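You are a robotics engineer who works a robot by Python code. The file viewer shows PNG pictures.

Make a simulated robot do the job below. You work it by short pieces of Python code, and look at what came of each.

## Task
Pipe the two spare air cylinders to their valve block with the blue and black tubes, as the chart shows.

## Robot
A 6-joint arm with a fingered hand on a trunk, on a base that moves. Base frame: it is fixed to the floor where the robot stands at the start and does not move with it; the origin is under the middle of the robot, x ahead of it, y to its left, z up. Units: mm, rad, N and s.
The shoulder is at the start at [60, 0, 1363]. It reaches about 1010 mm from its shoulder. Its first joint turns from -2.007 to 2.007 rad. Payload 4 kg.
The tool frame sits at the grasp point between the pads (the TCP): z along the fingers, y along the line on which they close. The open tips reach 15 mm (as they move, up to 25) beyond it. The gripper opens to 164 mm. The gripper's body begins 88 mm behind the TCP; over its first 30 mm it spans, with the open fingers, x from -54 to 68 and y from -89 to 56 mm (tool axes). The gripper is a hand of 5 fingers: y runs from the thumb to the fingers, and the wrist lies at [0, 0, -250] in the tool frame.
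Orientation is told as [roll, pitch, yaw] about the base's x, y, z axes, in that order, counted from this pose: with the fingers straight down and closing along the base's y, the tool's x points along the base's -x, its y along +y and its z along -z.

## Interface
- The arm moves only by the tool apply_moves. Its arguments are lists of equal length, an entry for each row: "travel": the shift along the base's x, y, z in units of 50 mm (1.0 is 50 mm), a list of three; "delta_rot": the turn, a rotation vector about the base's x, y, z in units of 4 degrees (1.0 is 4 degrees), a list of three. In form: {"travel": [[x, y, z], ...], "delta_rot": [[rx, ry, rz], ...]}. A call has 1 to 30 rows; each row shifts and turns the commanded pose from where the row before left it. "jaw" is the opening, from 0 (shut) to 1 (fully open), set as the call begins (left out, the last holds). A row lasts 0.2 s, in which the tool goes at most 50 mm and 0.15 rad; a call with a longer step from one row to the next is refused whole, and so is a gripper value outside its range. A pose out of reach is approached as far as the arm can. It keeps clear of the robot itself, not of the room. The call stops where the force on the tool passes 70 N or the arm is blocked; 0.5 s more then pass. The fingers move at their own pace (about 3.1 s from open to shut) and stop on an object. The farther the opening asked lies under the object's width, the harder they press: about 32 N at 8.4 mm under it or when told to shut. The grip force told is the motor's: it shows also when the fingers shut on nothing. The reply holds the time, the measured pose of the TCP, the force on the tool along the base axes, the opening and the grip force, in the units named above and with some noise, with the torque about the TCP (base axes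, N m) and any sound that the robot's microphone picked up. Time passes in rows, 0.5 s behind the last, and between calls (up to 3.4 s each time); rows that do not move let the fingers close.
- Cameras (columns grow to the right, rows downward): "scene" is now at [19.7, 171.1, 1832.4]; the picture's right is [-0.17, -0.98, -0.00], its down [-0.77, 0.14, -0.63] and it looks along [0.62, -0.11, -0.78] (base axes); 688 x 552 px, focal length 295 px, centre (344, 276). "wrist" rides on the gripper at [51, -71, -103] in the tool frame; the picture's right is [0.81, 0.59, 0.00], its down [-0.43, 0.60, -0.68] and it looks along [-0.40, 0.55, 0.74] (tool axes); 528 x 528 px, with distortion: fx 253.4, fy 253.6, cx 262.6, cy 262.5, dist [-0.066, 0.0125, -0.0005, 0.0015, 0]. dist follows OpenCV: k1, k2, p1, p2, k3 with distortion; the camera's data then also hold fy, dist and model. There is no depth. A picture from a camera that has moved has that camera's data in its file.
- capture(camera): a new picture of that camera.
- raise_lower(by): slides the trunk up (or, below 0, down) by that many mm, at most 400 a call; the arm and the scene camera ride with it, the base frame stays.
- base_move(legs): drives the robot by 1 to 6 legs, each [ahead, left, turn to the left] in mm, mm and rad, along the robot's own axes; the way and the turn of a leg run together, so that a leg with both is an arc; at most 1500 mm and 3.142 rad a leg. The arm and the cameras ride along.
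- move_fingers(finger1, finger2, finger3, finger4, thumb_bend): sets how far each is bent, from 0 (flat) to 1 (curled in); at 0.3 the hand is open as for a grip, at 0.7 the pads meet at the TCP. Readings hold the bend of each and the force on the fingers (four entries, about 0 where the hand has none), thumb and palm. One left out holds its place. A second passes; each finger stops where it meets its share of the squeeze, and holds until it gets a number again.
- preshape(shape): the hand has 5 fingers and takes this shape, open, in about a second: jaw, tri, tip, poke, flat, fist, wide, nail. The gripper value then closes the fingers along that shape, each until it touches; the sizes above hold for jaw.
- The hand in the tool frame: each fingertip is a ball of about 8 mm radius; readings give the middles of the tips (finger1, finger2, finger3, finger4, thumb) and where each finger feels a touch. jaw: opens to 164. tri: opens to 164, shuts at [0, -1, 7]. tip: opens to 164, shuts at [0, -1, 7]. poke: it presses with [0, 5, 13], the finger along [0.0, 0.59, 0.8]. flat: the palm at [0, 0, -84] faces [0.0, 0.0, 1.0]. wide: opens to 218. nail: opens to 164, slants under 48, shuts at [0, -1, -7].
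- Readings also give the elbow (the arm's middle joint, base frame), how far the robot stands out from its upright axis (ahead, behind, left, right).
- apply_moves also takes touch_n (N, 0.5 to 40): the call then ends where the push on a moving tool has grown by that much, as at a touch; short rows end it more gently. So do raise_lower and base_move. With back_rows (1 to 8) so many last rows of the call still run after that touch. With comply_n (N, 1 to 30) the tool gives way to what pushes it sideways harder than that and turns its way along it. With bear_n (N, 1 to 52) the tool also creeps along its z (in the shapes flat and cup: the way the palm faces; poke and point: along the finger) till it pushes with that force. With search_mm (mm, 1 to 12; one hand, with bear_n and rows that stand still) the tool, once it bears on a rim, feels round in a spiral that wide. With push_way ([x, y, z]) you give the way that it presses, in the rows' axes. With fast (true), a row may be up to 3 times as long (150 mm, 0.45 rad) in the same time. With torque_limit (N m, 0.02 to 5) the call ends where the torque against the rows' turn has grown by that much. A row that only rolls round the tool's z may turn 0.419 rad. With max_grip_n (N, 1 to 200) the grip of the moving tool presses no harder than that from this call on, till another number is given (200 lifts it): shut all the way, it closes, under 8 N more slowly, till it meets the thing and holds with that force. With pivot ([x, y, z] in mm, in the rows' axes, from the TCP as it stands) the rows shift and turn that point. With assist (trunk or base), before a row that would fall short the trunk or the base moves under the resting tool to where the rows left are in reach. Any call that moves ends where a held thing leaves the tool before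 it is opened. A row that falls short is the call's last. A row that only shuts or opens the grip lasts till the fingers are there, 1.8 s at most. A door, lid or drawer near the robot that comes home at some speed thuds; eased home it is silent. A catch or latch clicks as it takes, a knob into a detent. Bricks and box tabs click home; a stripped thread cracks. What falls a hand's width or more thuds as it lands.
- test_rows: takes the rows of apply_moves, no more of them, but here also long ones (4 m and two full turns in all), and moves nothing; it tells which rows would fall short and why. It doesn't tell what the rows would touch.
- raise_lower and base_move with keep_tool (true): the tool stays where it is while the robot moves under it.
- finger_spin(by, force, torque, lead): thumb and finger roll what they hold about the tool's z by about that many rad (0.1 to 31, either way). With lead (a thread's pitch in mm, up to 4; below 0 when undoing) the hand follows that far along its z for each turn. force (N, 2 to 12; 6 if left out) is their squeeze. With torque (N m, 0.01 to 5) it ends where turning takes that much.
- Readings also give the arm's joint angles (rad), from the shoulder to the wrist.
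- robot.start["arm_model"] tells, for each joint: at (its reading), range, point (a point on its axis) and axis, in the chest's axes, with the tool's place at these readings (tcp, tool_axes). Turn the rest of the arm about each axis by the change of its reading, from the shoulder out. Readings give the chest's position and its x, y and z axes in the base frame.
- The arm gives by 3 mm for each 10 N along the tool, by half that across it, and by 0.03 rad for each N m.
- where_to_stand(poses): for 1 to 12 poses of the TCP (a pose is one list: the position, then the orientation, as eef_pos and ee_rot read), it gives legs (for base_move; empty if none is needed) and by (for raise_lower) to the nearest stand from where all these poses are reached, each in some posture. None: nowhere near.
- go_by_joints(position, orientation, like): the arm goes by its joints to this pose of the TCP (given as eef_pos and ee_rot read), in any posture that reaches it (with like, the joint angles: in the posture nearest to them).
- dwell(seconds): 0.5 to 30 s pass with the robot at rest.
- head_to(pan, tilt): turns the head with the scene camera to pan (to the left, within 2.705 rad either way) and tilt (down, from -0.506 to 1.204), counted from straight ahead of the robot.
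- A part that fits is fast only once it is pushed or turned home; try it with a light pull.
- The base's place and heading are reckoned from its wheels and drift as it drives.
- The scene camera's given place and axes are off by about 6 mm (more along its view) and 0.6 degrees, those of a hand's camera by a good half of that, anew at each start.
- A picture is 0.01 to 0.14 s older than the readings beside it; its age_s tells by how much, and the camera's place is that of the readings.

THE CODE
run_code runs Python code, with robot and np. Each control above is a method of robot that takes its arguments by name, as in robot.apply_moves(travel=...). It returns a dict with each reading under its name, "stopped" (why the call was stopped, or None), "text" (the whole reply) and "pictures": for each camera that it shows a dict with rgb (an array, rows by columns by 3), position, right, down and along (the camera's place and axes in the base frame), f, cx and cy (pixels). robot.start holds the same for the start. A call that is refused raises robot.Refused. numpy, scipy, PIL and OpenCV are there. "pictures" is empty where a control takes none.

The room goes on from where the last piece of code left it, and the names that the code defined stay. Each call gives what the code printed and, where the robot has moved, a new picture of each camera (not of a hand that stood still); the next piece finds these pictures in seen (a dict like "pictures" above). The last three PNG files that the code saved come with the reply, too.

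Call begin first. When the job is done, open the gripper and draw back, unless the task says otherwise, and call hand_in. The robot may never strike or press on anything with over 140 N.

Request:
begin()

```text
The code runs in /workdir/runs/start0.
clock: 0.0
eef_pos: [353.3, -340.6, 1244.6]
ee_rot: [0.0, -0.001, 0.0]
contact_force: [-1.1, 0.7, -0.4]
wrist_torque: [0.01, 0.0, -0.01]
opening: 163.9
finger_force: 0.1
shape: jaw
bend: [0.3, 0.3, 0.3, 0.3, 0.3]
finger forces: [0.0, 0.1, 0.1, 0.1, 0.1, 0.0]
fingertips: [[85.1, -28.7, 6.9], [53.1, 72.5, 6.7], [-52.7, 72.7, 6.3], [-84.7, -27.7, 7.0], [0.5, -90.3, 7.4]]
joint angles: [0.864, 0.175, 0.0, 2.032, 0.0, 0.935, -2.435]
elbow: [124.6, -76.4, 1701.9]
trunk travel left (down, up): [-891.0, 99.0]
robot x, y, heading: [-3.2, 1.3, 0.002]
stands out: [449.0, 308.0, 308.0, 440.0]
chest position: [-0.6, -0.4, 1362.7]
chest axes: [[1.0, 0.0, -0.0006], [0.0, 1.0, 0.0002], [0.0006, -0.0002, 1.0]]
head pan, tilt: [-0.175, 0.89]
at 0 s; pictures: scene, wrist
```

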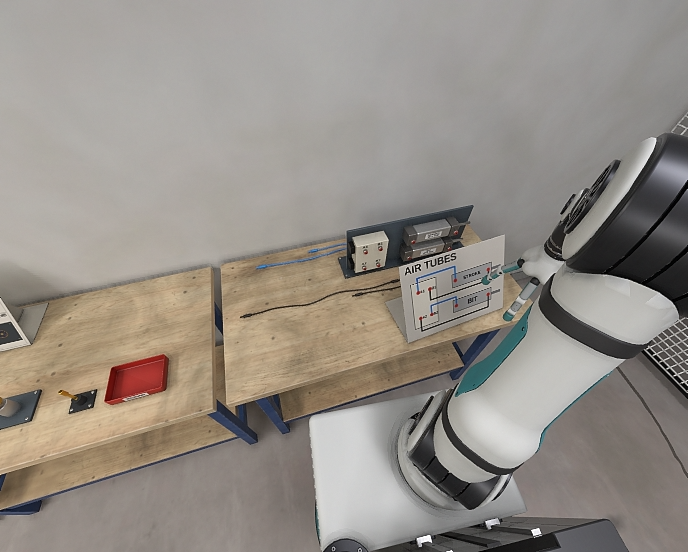

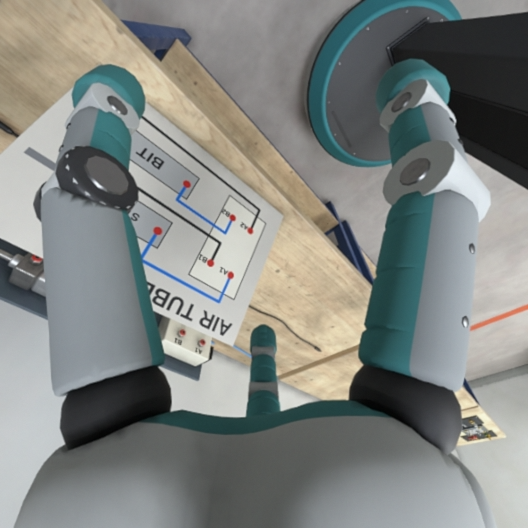

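```python
import json, cv2
from PIL import Image
s=robot.start
print(s.keys())
for k,v in s.items():
    if k not in('pictures','text'): print(k, v)
for c,p in s['pictures'].items():
    print(c,{k:v for k,v in p.items() if k!='rgb'})
im=Image.fromarray(s['pictures']['scene']['rgb'])
im.crop((220,180,540,380)).resize((1280,800),Image.LANCZOS).save('a.png')
Image.fromarray(s['pictures']['wrist']['rgb']).rotate(180).resize((1056,1056),Image.LANCZOS).save('b.png')
```

```text
dict_keys(['stopped', 'text', 'clock', 'eef_pos', 'ee_rot', 'contact_force', 'wrist_torque', 'opening', 'finger_force', 'shape', 'bend', 'finger forces', 'fingertips', 'joint angles', 'elbow', 'trunk travel left (down, up)', 'robot x, y, heading', 'stands out', 'chest position', 'chest axes', 'head pan, tilt', 'pictures', 'arm_model'])
stopped None
clock 0.0
eef_pos [353.3, -340.6, 1244.6]
ee_rot [0.0, -0.001, 0.0]
contact_force [-1.1, 0.7, -0.4]
wrist_torque [0.01, 0.0, -0.01]
opening 163.9
finger_force 0.1
shape jaw
bend [0.3, 0.3, 0.3, 0.3, 0.3]
finger forces [0.0, 0.1, 0.1, 0.1, 0.1, 0.0]
fingertips [[85.1, -28.7, 6.9], [53.1, 72.5, 6.7], [-52.7, 72.7, 6.3], [-84.7, -27.7, 7.0], [0.5, -90.3, 7.4]]
joint angles [0.864, 0.175, 0.0, 2.032, 0.0, 0.935, -2.435]
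elbow [124.6, -76.4, 1701.9]
trunk travel left (down, up) [-891.0, 99.0]
robot x, y, heading [-3.2, 1.3, 0.002]
stands out [449.0, 308.0, 308.0, 440.0]
chest position [-0.6, -0.4, 1362.7]
chest axes [[1.0, 0.0, -0.0006], [0.0, 1.0, 0.0002], [0.0006, -0.0002, 1.0]]
head pan, tilt [-0.175, 0.89]
arm_model {'at': [0.86359, 0.17523, 0.0, 2.03156, -0.00017, 0.9348, -2.43439], 'range': [[-1.95477, 1.95477], [-0.31416, 2.70526], [0.0, 0.0], [0.03491, 2.56563], [-2.86234, 2.86234], [-1.41372, 1.41372], [-3.00197, 3.00197]], 'point': [[59.2, 0.3, -99.6], [59.2, 0.3, 0.4], [71.1, -13.7, 104.6], [123.8, -75.5, 341.0], [206.5, -172.2, 295.6], [350.3, -340.4, 132.4], [350.3, -340.4, 62.4]], 'axis': [[0.0006, -0.0002, -1.0], [0.7602, 0.6497, 0.0003], [0.0, 0.0, 0.0], [0.7602, 0.6497, 0.0003], [0.523, -0.6117, -0.5935], [0.7602, 0.6497, 0.0002], [0.0005, -0.0003, -1.0]], 'slides': [False, False, False, False, False, False, False], 'tcp': [350.4, -340.4, -117.6], 'tool_axes': [[-1.0, -0.0001, -0.0005], [-0.0001, 1.0, -0.0003], [0.0005, -0.0003, -1.0]]}
scene {'position': array([  19.7,  171.1, 1832.4]), 'right': array([-1.741e-01, -9.847e-01, -1.000e-04]), 'down': array([-0.7653,  0.1354, -0.6292]), 'along': array([ 0.6196, -0.1094, -0.7772]), 'f': 294.8, 'cx': 344.0, 'cy': 276.0, 'age_s': 0.016}
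wrist {'position': array([ 300.7, -412.4, 1347.4]), 'right': array([-0.8092,  0.5876, -0.    ]), 'down': array([0.4331, 0.5964, 0.6758]), 'along': array([ 0.3971,  0.5468, -0.7371]), 'f': 253.4, 'cx': 262.6, 'cy': 262.5, 'fy': 253.6, 'dist': array([-0.066 ,  0.0125, -0.0005,  0.0015,  0.    ]), 'model': 'radial', 'age_s': 0.034}
at 0 s; pictures: a.png, b.png
```

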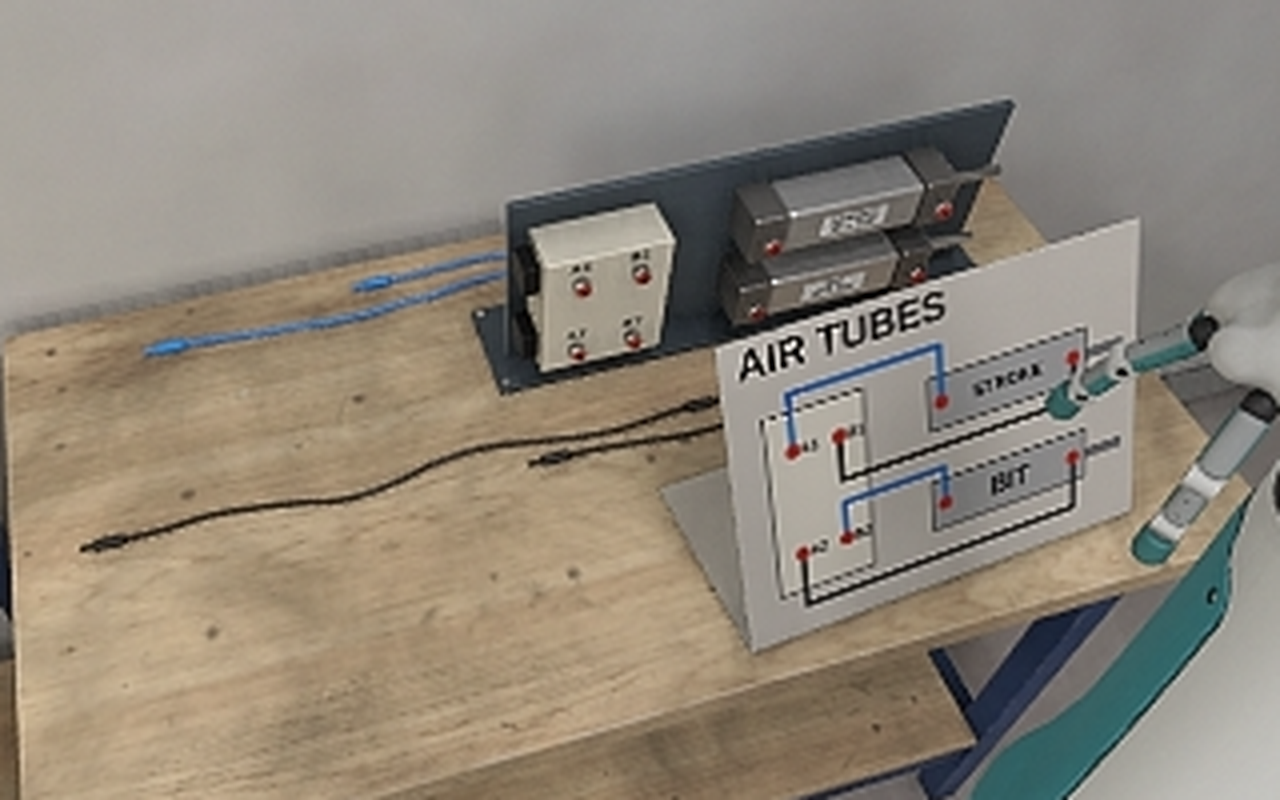

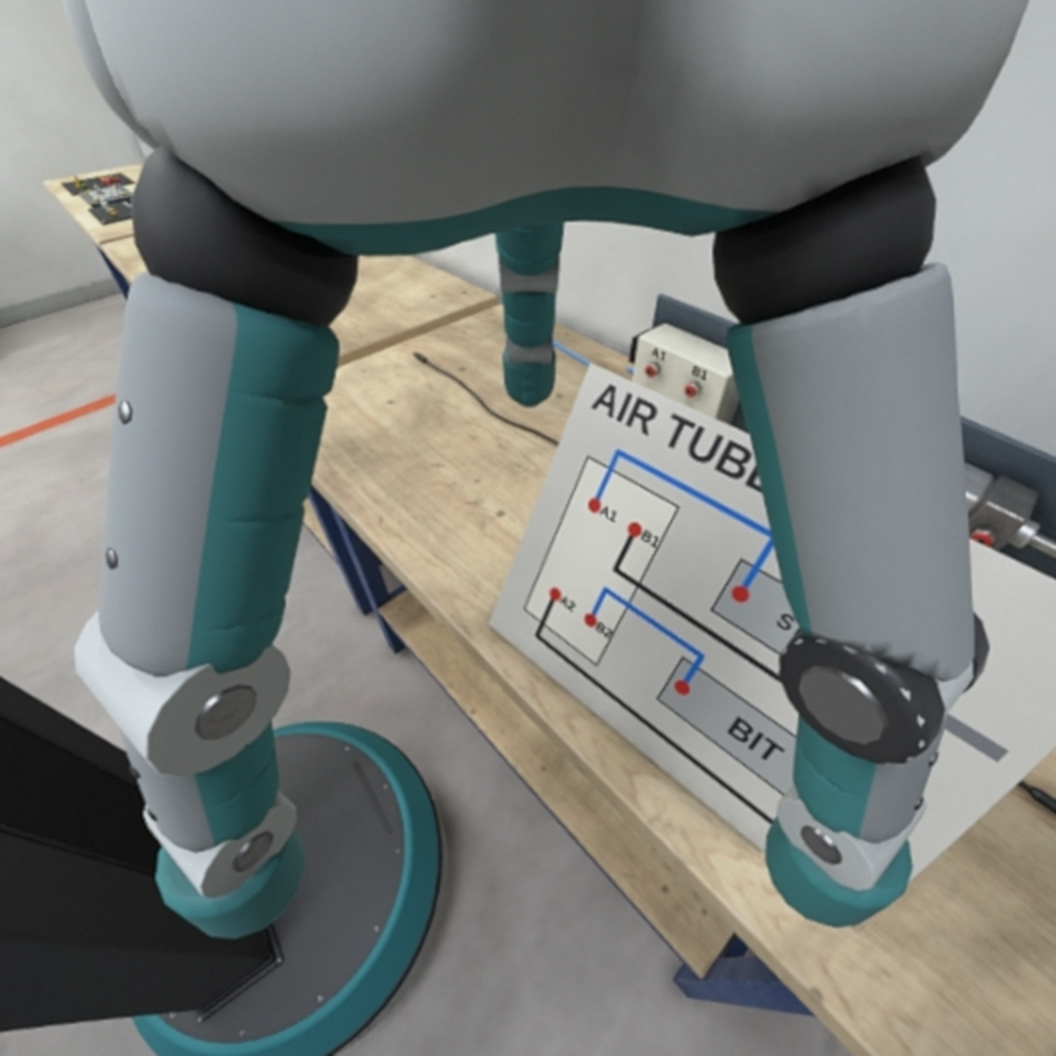

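```python
lib = r'''
import numpy as np, cv2, json
from PIL import Image, ImageDraw
from scipy.spatial.transform import Rotation as Rot
np.set_printoptions(precision=2, suppress=True, linewidth=160)
R0=np.diag([-1.,1.,-1.])
def rpy2R(r): return Rot.from_euler('xyz',r).as_matrix()@R0
def R2rpy(R): return Rot.from_matrix(R@R0.T).as_euler('xyz')
def unit(v):
    v=np.array(v,float); return v/np.linalg.norm(v)
def camK(p):
    K=np.array([[p['f'],0,p['cx']],[0,p.get('fy',p['f']),p['cy']],[0,0,1.]])
    d=np.array(p.get('dist',np.zeros(5)),float)
    Rc=np.array([p['right'],p['down'],p['along']],float)
    return K,d,Rc,np.array(p['position'],float)
def ray(p,uv):
    K,d,Rc,c=camK(p)
    n=cv2.undistortPointsIter(np.array([[uv]],float),K,d,None,None,(3,50,1e-9))[0,0]
    return c,unit(Rc.T@np.array([n[0],n[1],1.]))
def proj(p,X):
    K,d,Rc,c=camK(p)
    X=np.atleast_2d(np.array(X,float))
    Xc=(X-c)@Rc.T
    uv=cv2.projectPoints(Xc.reshape(-1,1,3),np.zeros(3),np.zeros(3),K,d)[0].reshape(-1,2)
    return uv if len(uv)>1 else uv[0]
def tri(obs):
    A=np.zeros((3,3));b=np.zeros(3)
    for p,uv in obs:
        c,r=ray(p,uv);M=np.eye(3)-np.outer(r,r);A+=M;b+=M@c
    X=np.linalg.solve(A,b)
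    return X,[round(float(np.linalg.norm(proj(p,X)-np.array(uv))),1) for p,uv in obs]
def onplane(p,uv,z=None,n=(0,0,1),pt=None):
    c,r=ray(p,uv);n=np.array(n,float)
    if pt is None: pt=np.array([0,0,z],float)
    return c+r*((np.array(pt)-c)@n)/(r@n)
def crop(p,box,sc,name,grid=20,marks=None):
    im=Image.fromarray(p['rgb']).crop(box)
    im=im.resize((int(im.width*sc),int(im.height*sc)),Image.BICUBIC)
    d=ImageDraw.Draw(im)
    if grid:
        for x in range((box[0]//grid+1)*grid,box[2],grid):
            X=(x+0.5-box[0])*sc; d.line([(X,0),(X,8)],fill=(255,255,0)); d.text((X+2,8),str(x),fill=(255,0,255))
        for y in range((box[1]//grid+1)*grid,box[3],grid):
            Y=(y+0.5-box[1])*sc; d.line([(0,Y),(8,Y)],fill=(255,255,0)); d.text((10,Y-5),str(y),fill=(255,0,255))
    if marks is not None:
        for u,v in np.atleast_2d(marks):
            X=(u+0.5-box[0])*sc;Y=(v+0.5-box[1])*sc
            d.line([(X-5,Y),(X+5,Y)],fill=(0,255,0));d.line([(X,Y-5),(X,Y+5)],fill=(0,255,0))
    if name: im.save(name)
    return im
'''
open('lib.py','w').write(lib); exec(lib)
S0=s['pictures']['scene'];W0=s['pictures']['wrist']
def sc(u,v): return (220+u/4-0.5,180+v/4-0.5)
def wr(u,v): return (527.5-u/2,527.5-v/2)
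print('blk end',tri([(S0,sc(82,549)),(W0,wr(415,354))]))
print('A1',tri([(S0,sc(583,289)),(W0,wr(652,372))]))
print('B1',tri([(S0,sc(642,275)),(W0,wr(692,390))]))
print('chart TL',tri([(S0,sc(716,345)),(W0,wr(590,362))]))
print('chart BL',tri([(S0,sc(752,652)),(W0,wr(490,625))]))
print('table corner',tri([(S0,sc(3,340)),(W0,wr(497,305))]))
```

```text
blk end (array([660.98, 459.2 , 860.53]), [1.3, 1.2])
A1 (array([ 763.64,  -41.39, 1020.66]), [1.2, 1.8])
B1 (array([ 770.77, -100.42, 1022.23]), [1.1, 1.8])
chart TL (array([ 594.06, -106.7 , 1118.54]), [1.5, 2.7])
chart BL (array([ 448.75, -137.78,  857.39]), [1.4, 2.2])
table corner (array([923.37, 551.88, 867.62]), [3.8, 3.7])
at 0 s; pictures: none, as the robot has not moved
```

```python
for n,uv in dict(tFL=(227,405),tBL=(221,265),tBR=(470,225),tFR=(530,305),chartBL=sc(752,652),chartBR=sc(1132,513),chartback=sc(662,490),panelFL=sc(503,393),panelBL=sc(472,310),blue1=sc(143,353),blue2=sc(353,289),blk1a=sc(82,549),blk1b=sc(716,402),blk2a=sc(530,463)).items():
    print(n,onplane(S0,uv,860))
r=robot.head_to(pan=-0.5,tilt=0.8)
p=robot.capture(camera='scene')
print(p.keys())
p=p['pictures']['scene']; S1=p
crop(p,(100,150,500,450),3,'a.png')
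```

```text
tFL [346.59 485.83 860.  ]
tBL [949.67 553.51 860.  ]
tBR [1005.47 -634.43  860.  ]
tFR [ 523.16 -660.17  860.  ]
chartBL [ 452.88 -136.72  860.  ]
chartBR [ 530.14 -547.24  860.  ]
chartback [ 636.15 -102.63  860.  ]
panelFL [784.63  30.68 860.  ]
panelBL [907.77  43.83 860.  ]
blue1 [907.44 405.71 860.  ]
blue2 [963.32 171.83 860.  ]
blk1a [667.   459.96 860.  ]
blk1b [ 733.79 -187.3   860.  ]
blk2a [690.99  19.85 860.  ]
dict_keys(['stopped', 'text', 'taken', 'pictures'])
at 1 s; pictures: scene, wrist, a.png
```

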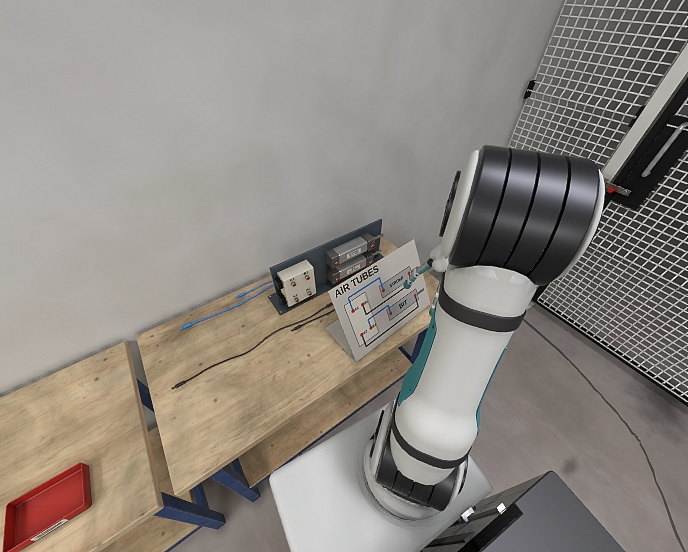

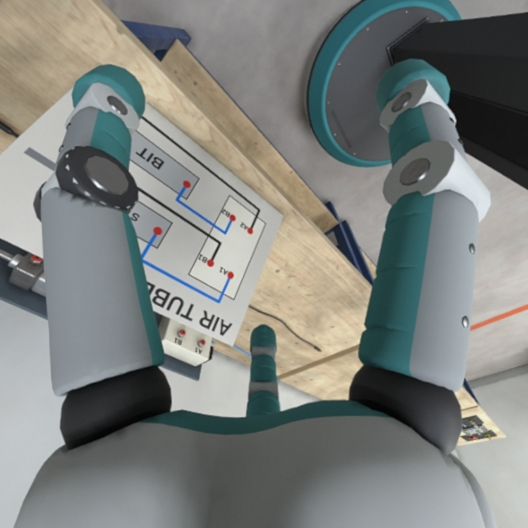

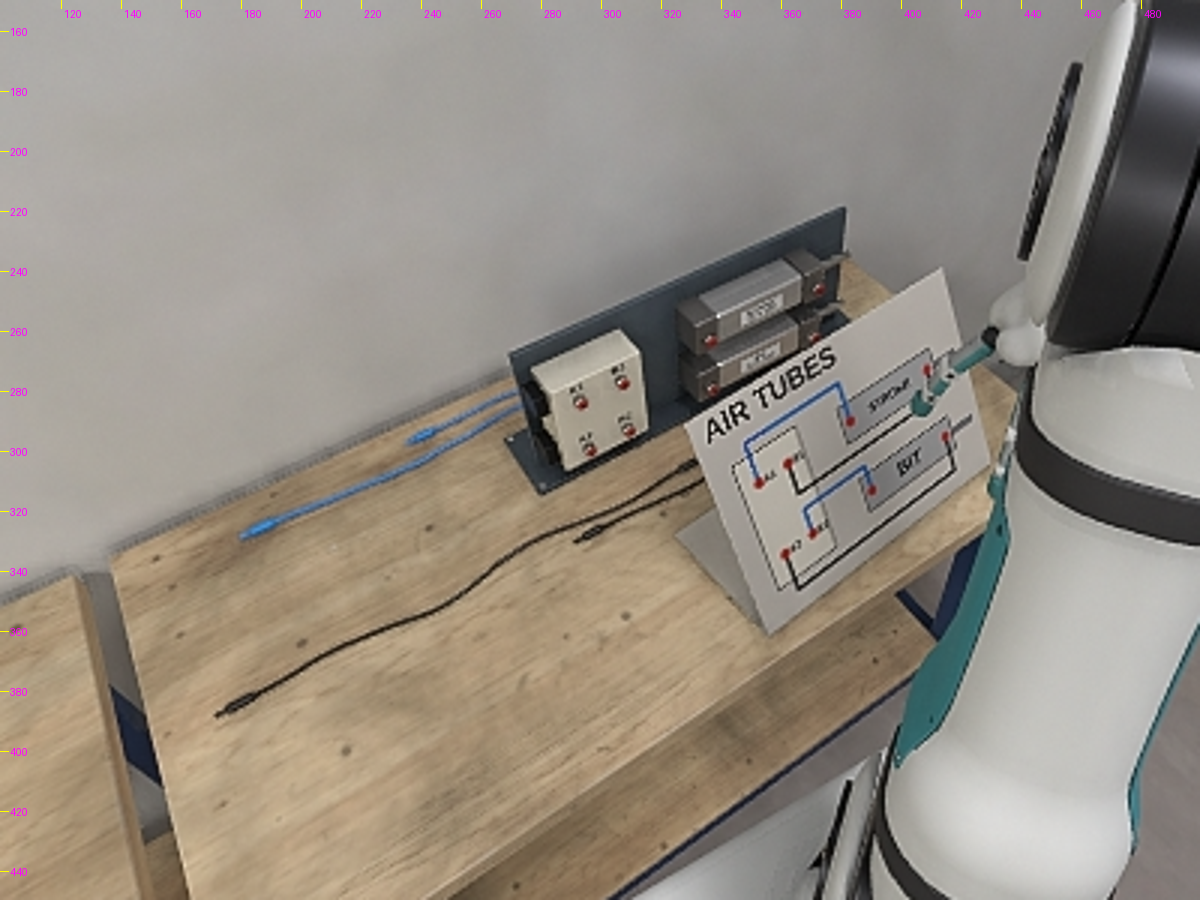

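```python
lib2 = r'''
last={}
def upd(r):
    global last
    if 'eef_pos' in r: last=r
    return r
def state():
    return upd(robot.apply_moves(travel=[[0,0,0]],delta_rot=[[0,0,0]]))
def cur(): return np.array(last['eef_pos'],float), rpy2R(last['ee_rot'])
def brief(r,fing=False):
    print('pos',r['eef_pos'],'rot',r['ee_rot'],'F',r['contact_force'],'T',r['wrist_torque'],'open',r['opening'],r['finger_force'],'stop',r['stopped'],'q',r['joint angles'])
    if fing: print('  bend',r['bend'],'ff',r['finger forces'],'tips',r['fingertips'])
    for l in r['text'].split('\n'):
        if any(w in l.lower() for w in ('sound','heard','click','thud','short','slid','left the')): print('  >>',l)
def rows(p0,Ra,p1,Rb,step=40,ang=0.12):
    d=np.array(p1,float)-p0; w=Rot.from_matrix(Rb@Ra.T).as_rotvec()
    n=int(max(1,np.ceil(np.linalg.norm(d)/step),np.ceil(np.linalg.norm(w)/ang)))
    return [list(d/n/50)]*n,[list(w/n/np.radians(4))]*n
def goto(p=None,R=None,step=40,ang=0.12,quiet=False,**kw):
    p0,Ra=cur()
    if p is None: p=p0
    if R is None: R=Ra
    t,w=rows(p0,Ra,p,R,step,ang)
    for i in range(0,len(t),30):
        r=upd(robot.apply_moves(travel=t[i:i+30],delta_rot=w[i:i+30],**kw))
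        if r['stopped']: break
    if not quiet: brief(r)
    return r
def test(p,R):
    p0,Ra=cur();t,w=rows(p0,Ra,p,R,60,0.2)
    return robot.test_rows(travel=t,delta_rot=w)['text']
def cap(c='wrist'):
    return robot.capture(camera=c)['pictures'][c]
def show(p,name='a.png',sc=2,rot=0):
    im=Image.fromarray(p['rgb']);im=im.resize((int(im.width*sc),int(im.height*sc)),Image.BICUBIC)
    if rot: im=im.rotate(rot)
    im.save(name)
AM=robot.start['arm_model']
def fk(q):
    R=np.eye(3);t=np.zeros(3);pts=[]
    for i in range(7):
        a=np.array(AM['axis'][i]);pt=np.array(AM['point'][i])
        pts.append(R@pt+t)
        if np.linalg.norm(a)<0.5: continue
        Ri=Rot.from_rotvec(unit(a)*(q[i]-AM['at'][i])).as_matrix()
        t=R@(pt-Ri@pt)+t;R=R@Ri
    return R@np.array(AM['tcp'])+t, R@np.array(AM['tool_axes']).T, pts
'''
open('lib2.py','w').write(lib2); exec(lib2)
r=state(); print(r['text'])
r=upd(robot.preshape(shape='flat')); brief(r,True)
W=cap(); show(W,'a.png',1.5)
r=upd(robot.preshape(shape='wide')); brief(r,True)
W=cap(); show(W,'b.png',1.5)
r=upd(robot.preshape(shape='tip')); brief(r,True)
W=cap(); show(W,'c.png',1.5)
```

```text
clock: 2.2
eef_pos: [351.5, -341.5, 1245.0]
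ee_rot: [0.0, 0.001, 0.0]
contact_force: [0.5, 0.3, 0.0]
mean force: [-0.21, 0.03, -0.18]
wrist_torque: [-0.03, -0.01, 0.0]
opening: 163.9
finger_force: 0.0
shape: jaw
bend: [0.3, 0.3, 0.3, 0.3, 0.3]
finger forces: [0.0, 0.0, 0.1, 0.0, 0.1, 0.0]
fingertips: [[85.1, -28.7, 6.9], [53.1, 72.5, 6.7], [-52.7, 72.7, 6.3], [-84.7, -27.7, 7.0], [0.5, -90.3, 7.4]]
joint angles: [0.864, 0.175, 0.0, 2.032, 0.0, 0.937, -2.435]
elbow: [124.6, -76.4, 1701.9]
joints allow a turn about the tool's z of: [5.411, -0.524]
trunk travel left (down, up): [-891.0, 99.0]
robot x, y, heading: [-3.2, 1.3, 0.002]
stands out: [448.0, 308.0, 308.0, 440.0]
chest position: [-0.6, -0.5, 1362.7]
chest axes: [[1.0, 0.0, -0.0006], [0.0, 1.0, 0.0003], [0.0006, -0.0003, 1.0]]
head pan, tilt: [-0.497, 0.801]
pos [351.4, -341.4, 1245.0] rot [0.0, 0.001, 0.0] F [-1.2, -0.4, -0.4] T [-0.02, -0.01, -0.03] open 0.1 0.1 stop None q [0.864, 0.173, 0.0, 2.032, 0.0, 0.937, -2.435]
  bend [0.56, 0.56, 0.56, 0.56, 0.76] ff [0.0, 0.0, 0.1, 0.1, 0.1, 0.0] tips [[28.9, -5.5, 16.2], [16.6, 23.8, 15.9], [-15.2, 26.1, 17.0], [-28.7, -3.2, 16.0], [0.2, 21.4, -6.0]]
pos [351.4, -341.5, 1245.1] rot [0.0, 0.001, 0.0] F [-0.4, 0.8, -0.4] T [0.01, 0.0, -0.01] open 209.0 0.0 stop None q [0.864, 0.175, 0.0, 2.032, 0.0, 0.937, -2.435]
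  bend [0.09, 0.09, 0.09, 0.09, 0.07] ff [0.1, 0.0, 0.0, 0.0, 0.0, 0.0] tips [[109.9, -34.6, -9.2], [67.3, 92.8, -8.8], [-68.3, 93.8, -8.8], [-109.7, -33.9, -9.1], [-0.4, -110.3, -7.1]]
pos [351.4, -341.4, 1245.0] rot [0.0, 0.001, 0.0] F [0.1, -0.1, -0.1] T [0.01, -0.01, 0.01] open 164.2 0.0 stop None q [0.864, 0.175, 0.0, 2.032, 0.0, 0.937, -2.435]
  bend [0.0, 0.29, 0.29, 0.0, 0.15] ff [0.0, 0.1, 0.0, 0.0, 0.0, 0.1] tips [[112.7, -37.0, -10.5], [53.4, 73.4, 6.1], [-54.1, 73.2, 6.0], [-112.0, -35.9, -10.1], [-0.2, -89.9, 6.9]]
at 5 s; pictures: scene, wrist, a.png, b.png, c.png
```

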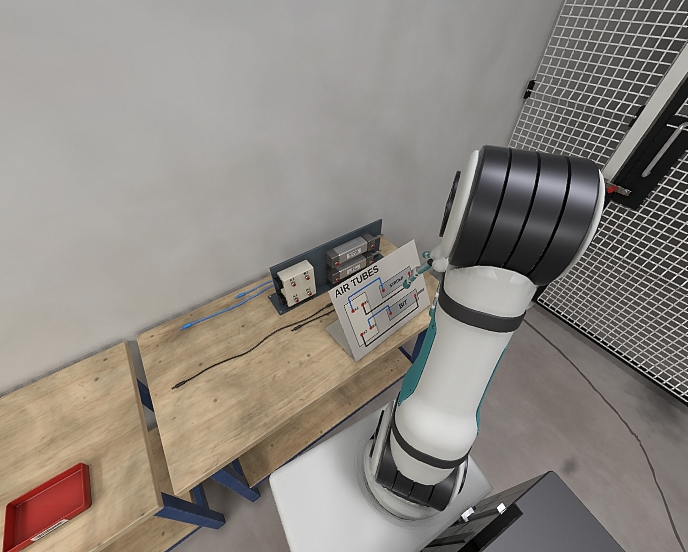

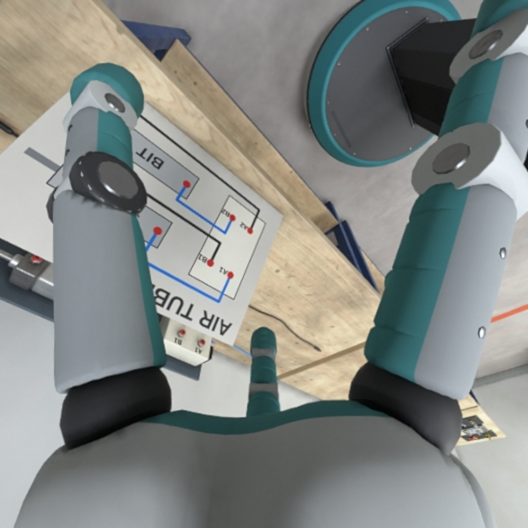

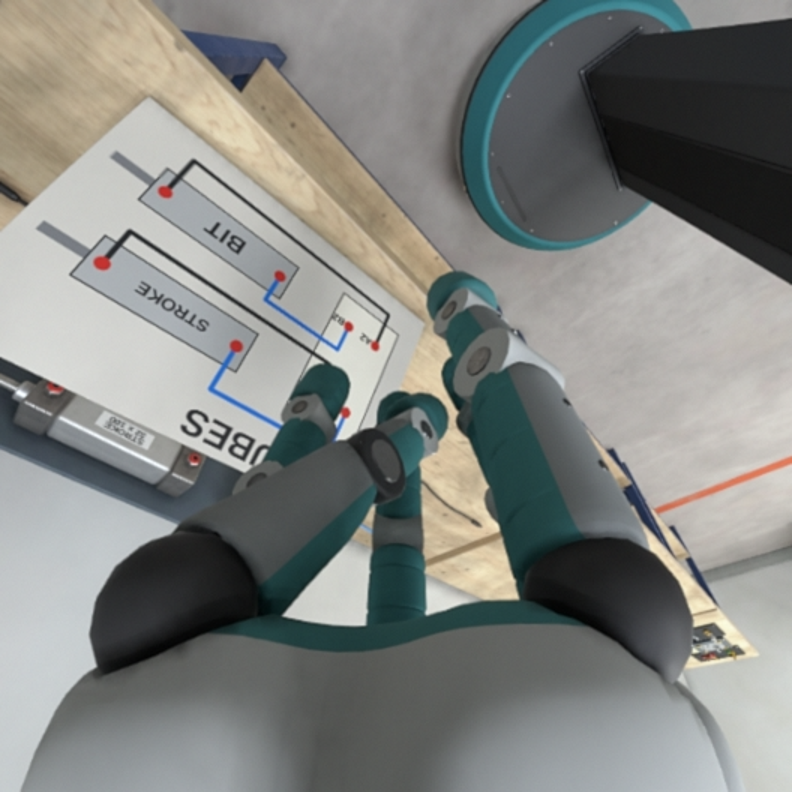

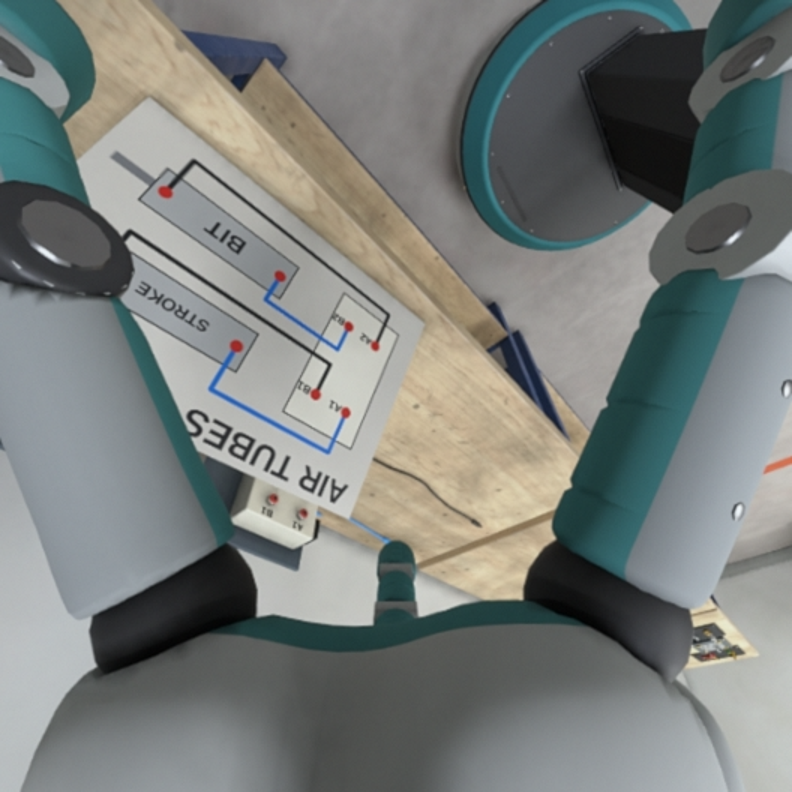

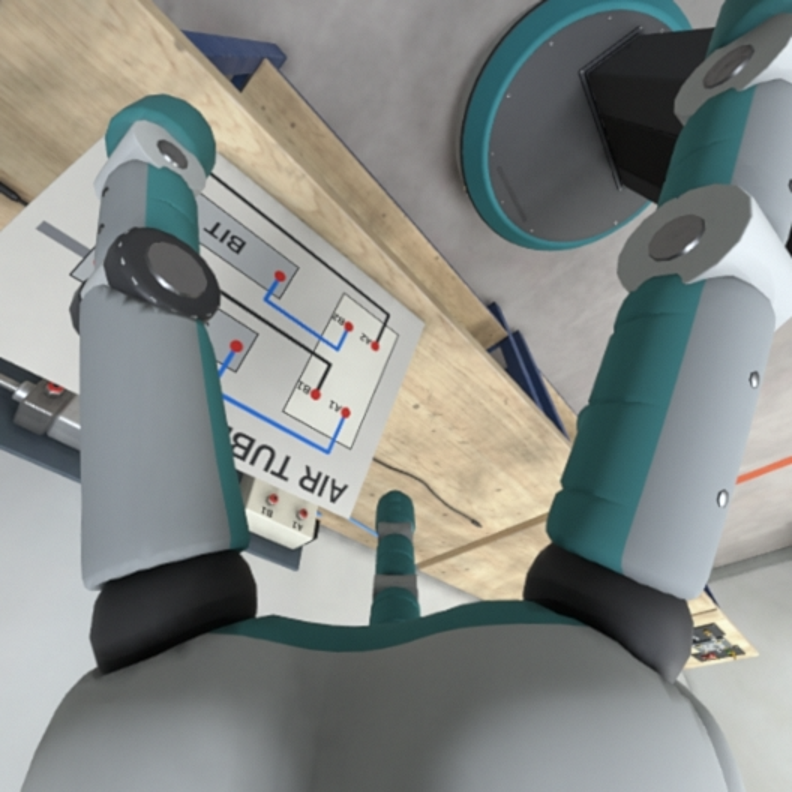

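```python
ims=[]
def jaw(j,n=10,**kw):
    return upd(robot.apply_moves(travel=[[0,0,0]]*n,delta_rot=[[0,0,0]]*n,jaw=j,**kw))
for sh in ['tip','nail','tri','jaw']:
    r=upd(robot.preshape(shape=sh))
    row=[]
    for j in (0.25,0.08):
        r=jaw(j,14); print(sh,j,r['opening'],r['bend'],r['fingertips'])
        row.append(cap()['rgb'])
    ims.append(np.vstack(row))
Image.fromarray(np.hstack(ims)).save('a.png')
```

```text
tip 0.25 42.4 [0.08, 0.6, 0.6, 0.0, 0.6] [[109.6, -35.4, -8.2], [17.7, 22.6, 6.1], [-16.9, 22.4, 6.7], [-111.1, -36.6, -11.6], [0.3, -29.3, 5.8]]
tip 0.08 13.4 [0.0, 0.67, 0.67, 0.0, 0.67] [[112.8, -36.4, -10.8], [8.8, 10.8, 6.5], [-8.8, 11.3, 5.3], [-113.2, -35.7, -11.4], [0.2, -15.6, 7.8]]
nail 0.25 41.5 [0.05, 0.65, 0.65, 0.0, 0.54] [[109.3, -35.0, -7.8], [15.9, 22.6, -8.4], [-16.7, 23.3, -7.6], [-111.1, -37.1, -8.5], [-0.5, -28.7, -6.1]]
nail 0.08 12.3 [0.07, 0.73, 0.73, 0.0, 0.61] [[108.8, -35.1, -7.9], [9.2, 10.7, -7.6], [-7.9, 11.0, -7.1], [-114.1, -37.1, -10.6], [-0.1, -13.4, -7.9]]
tri 0.25 40.9 [0.05, 0.6, 0.6, 0.0, 0.6] [[109.5, -35.0, -8.9], [17.4, 23.8, 7.5], [-17.4, 23.2, 5.7], [-112.5, -35.5, -10.5], [0.9, -29.0, 7.0]]
tri 0.08 12.8 [0.06, 0.67, 0.67, 0.0, 0.67] [[109.5, -35.0, -8.9], [9.1, 12.0, 7.0], [-7.9, 11.3, 6.9], [-112.1, -36.4, -10.1], [0.0, -14.9, 6.1]]
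jaw 0.25 40.6 [0.6, 0.6, 0.6, 0.6, 0.6] [[27.1, -8.9, 6.1], [17.0, 23.4, 5.5], [-17.5, 22.6, 7.3], [-26.8, -9.0, 6.2], [0.2, -29.1, 6.0]]
jaw 0.08 13.3 [0.67, 0.67, 0.67, 0.67, 0.67] [[13.4, -4.2, 6.0], [8.4, 10.9, 7.0], [-8.8, 12.1, 6.1], [-14.1, -5.5, 6.1], [0.2, -14.6, 5.1]]
at 46 s; pictures: scene, wrist
```

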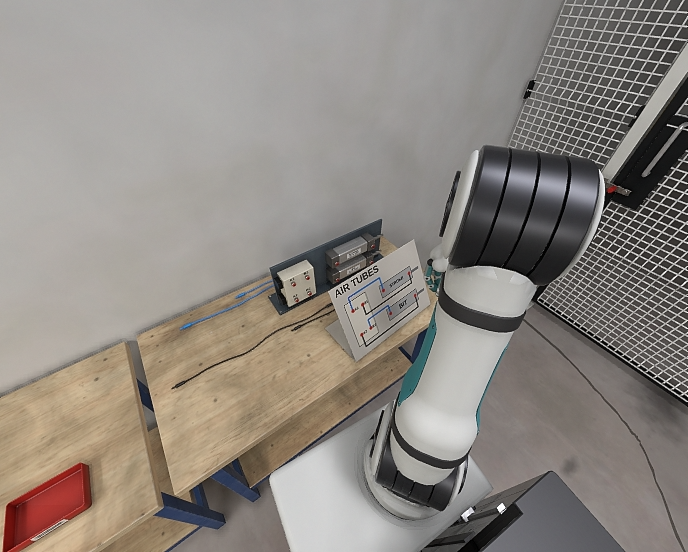

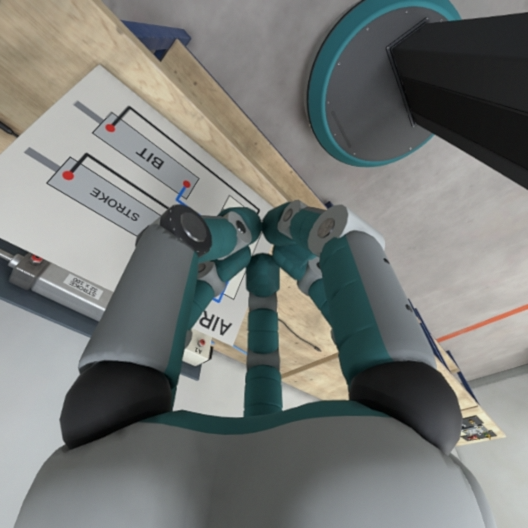

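View /workdir/runs/start0/a.png

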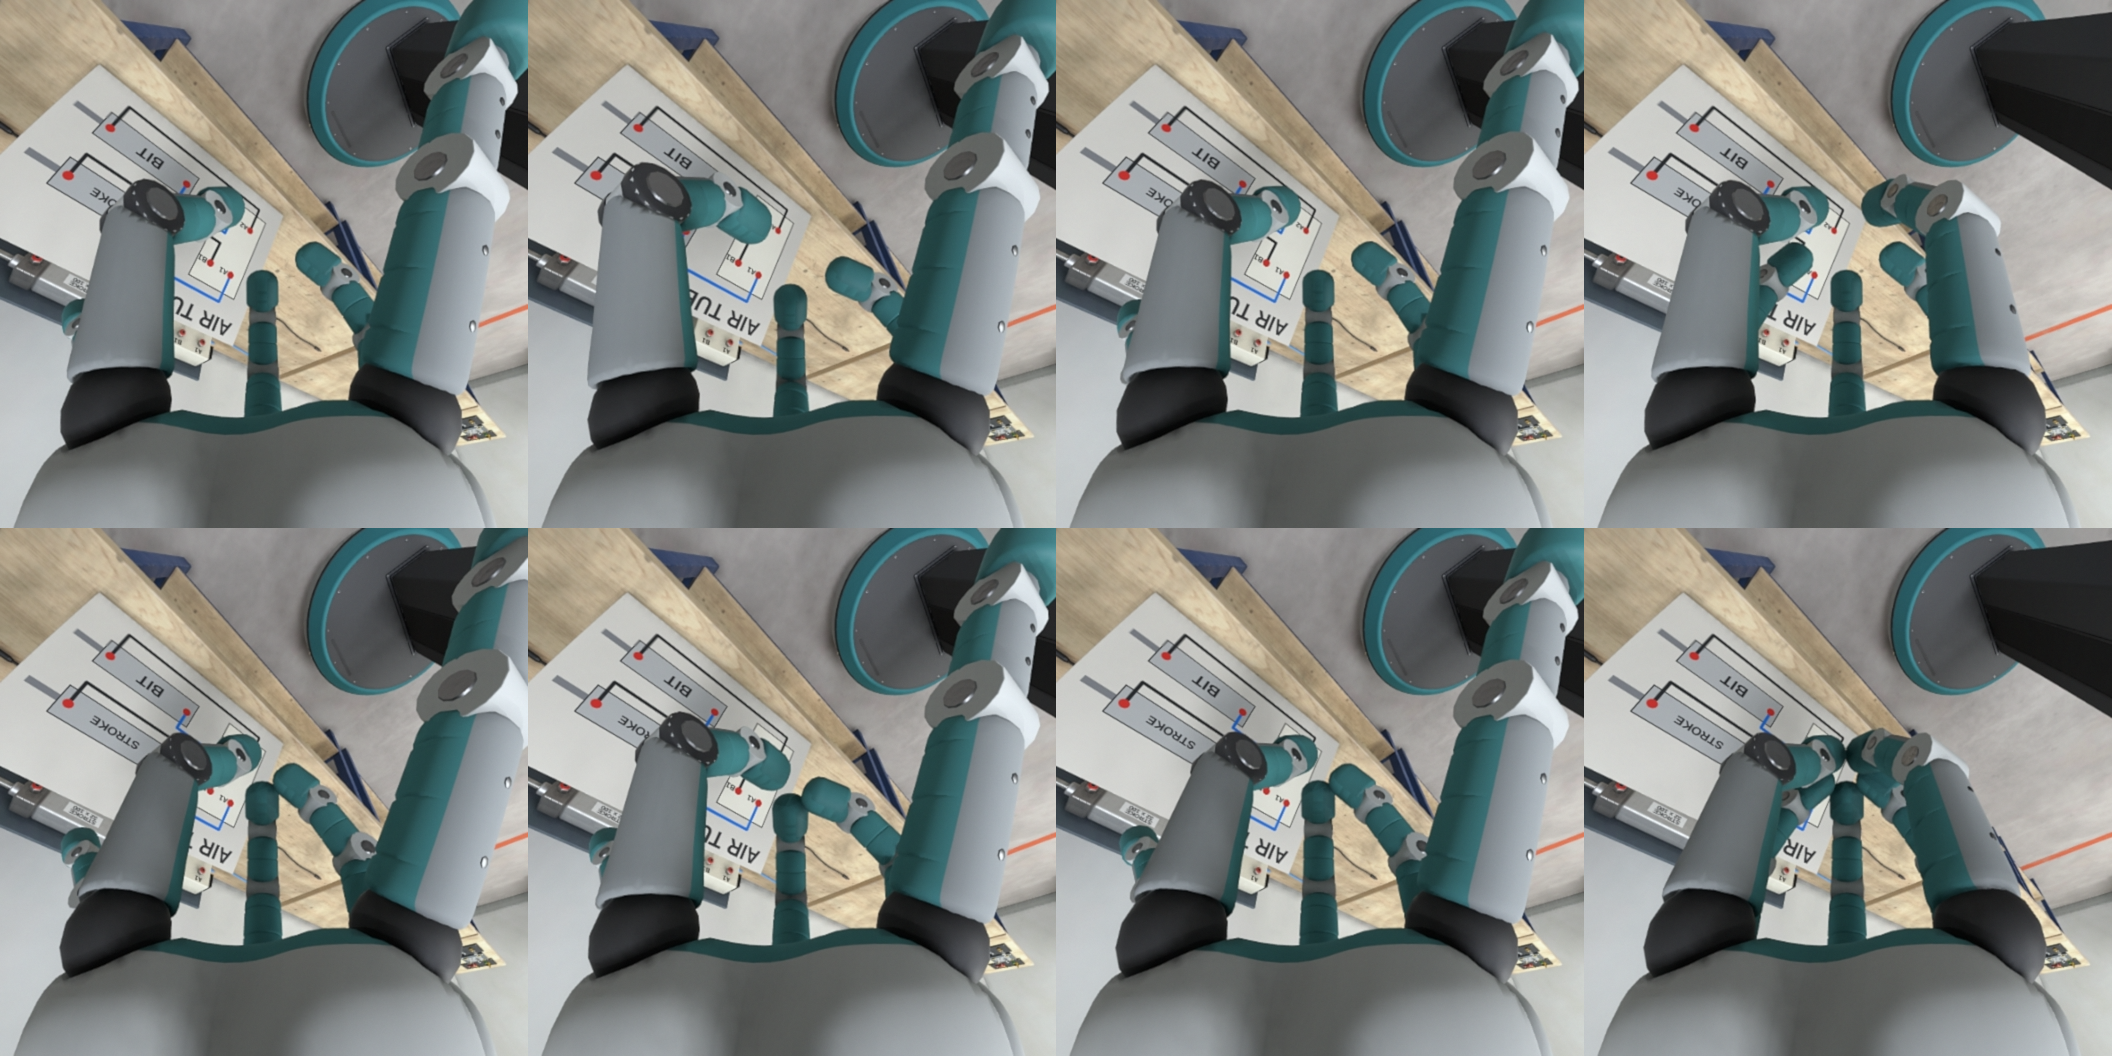

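```python
r=upd(robot.preshape(shape='wide'))
robot.head_to(pan=-0.15,tilt=0.85)
r=goto([400,-330,1330],rpy2R([0,0,-0.3]),jaw=1.0)
print(test([620,-330,1330],rpy2R([0,0,-0.8])))
r=goto([620,-330,1330],rpy2R([0,0,-0.8]))
W1=cap(); show(W1,'a.png',2,180)
```

```text
pos [400.3, -328.3, 1329.7] rot [0.002, 0.003, -0.298] F [-1.0, 0.3, 0.0] T [0.04, -0.01, -0.04] open 217.0 0.1 stop None q [0.771, 0.138, 0.0, 1.847, 0.0, 1.162, -2.044]
every row is in reach
fingertips at the last pose, as now bent (base frame): [[516.0, -276.0, 1341.0], [639.0, -216.0, 1340.0], [735.0, -315.0, 1340.0], [671.0, -437.0, 1342.0], [535.0, -412.0, 1343.0]]
pos [621.4, -332.1, 1329.7] rot [-0.002, -0.003, -0.8] F [0.0, 0.4, 0.9] T [0.02, -0.01, 0.03] open 217.0 0.1 stop None q [0.534, 0.654, 0.0, 1.107, -0.002, 1.379, -1.306]
at 51 s; pictures: scene, wrist, a.png
```

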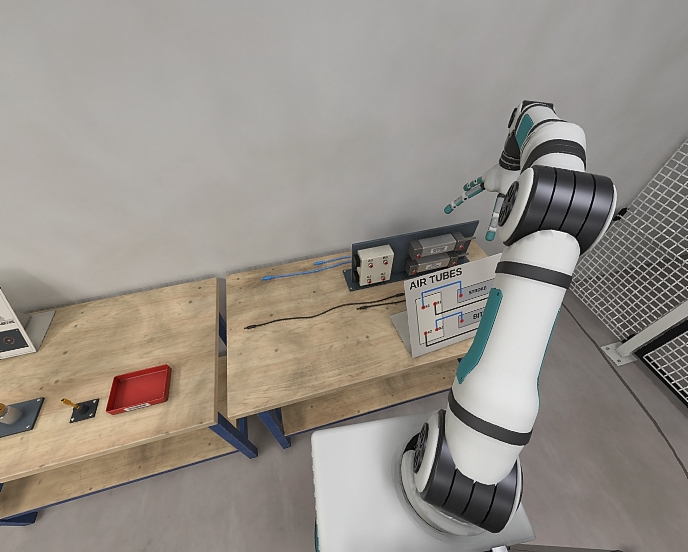

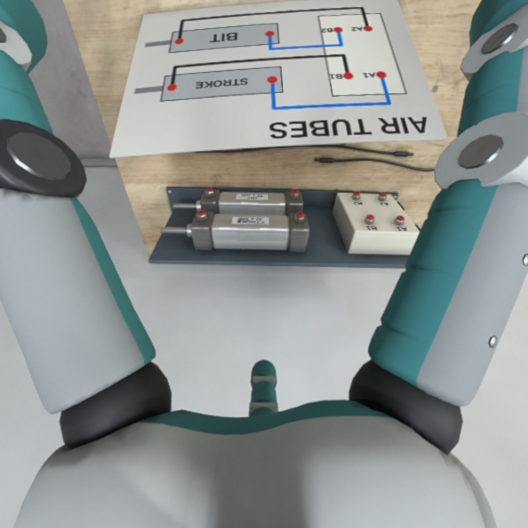

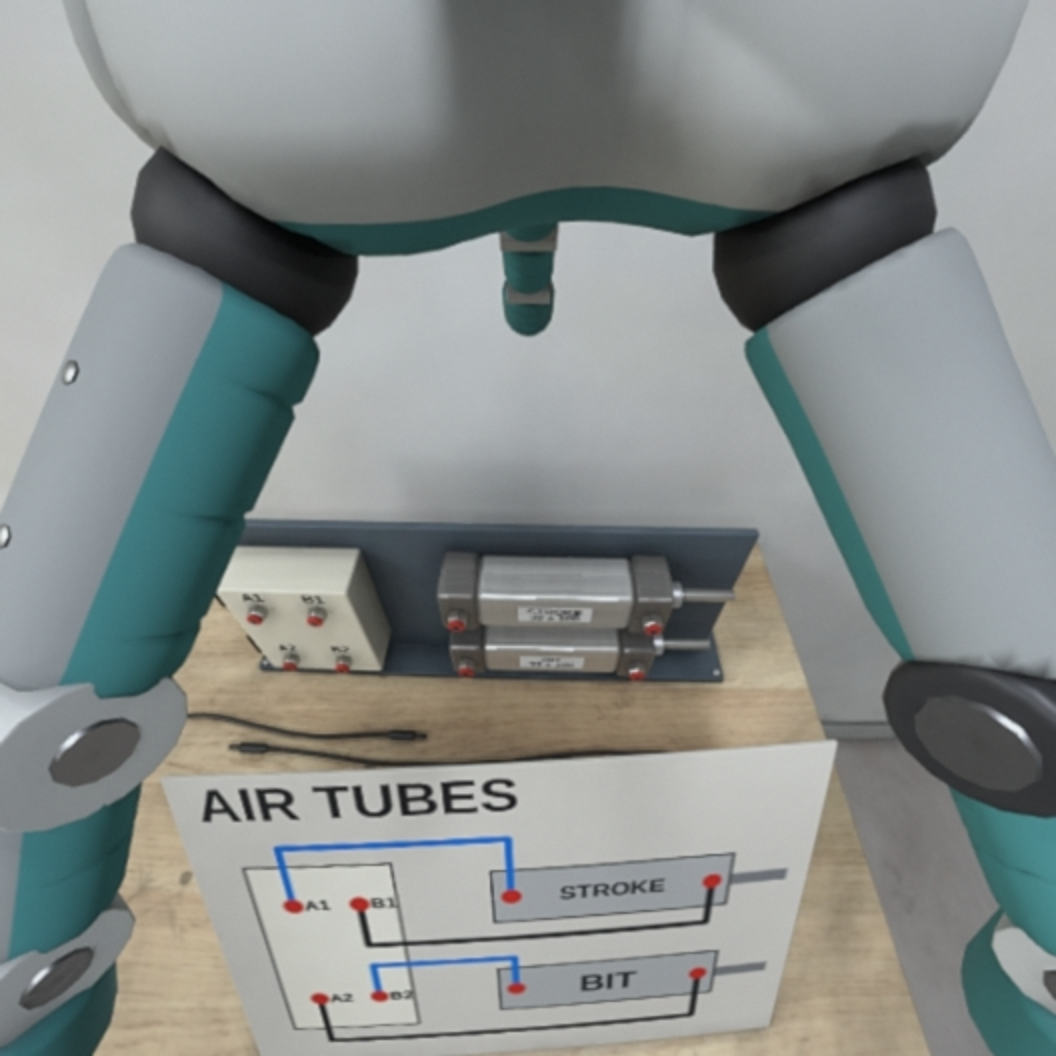

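```python
r=goto([380,-100,1330],rpy2R([0,0,-0.5]))
W2=cap(); show(W2,'a.png',2,180)
r=goto([330,150,1330],rpy2R([0,0,-0.5]))
W3=cap(); show(W3,'b.png',2,180)
```

```text
pos [379.1, -97.0, 1331.3] rot [-0.006, -0.004, -0.502] F [-0.1, -1.0, -0.4] T [0.03, 0.02, -0.03] open 217.0 0.0 stop None q [0.295, -0.251, 0.0, 2.253, -0.007, 1.138, -1.361]
pos [369.1, -38.7, 1328.7] rot [-0.006, 0.001, -0.502] F [-0.3, 0.7, 0.4] T [0.01, 0.01, -0.01] open 217.0 0.1 stop None q [0.126, -0.312, 0.0, 2.311, -0.005, 1.147, -1.192]
  >> out of reach, approached as far as the arm can: row 2 (row 2: joint 2 at its end (1 is at the shoulder); short by 13.0 mm and 0.0 rad)
at 54 s; pictures: scene, wrist, a.png, b.png
```

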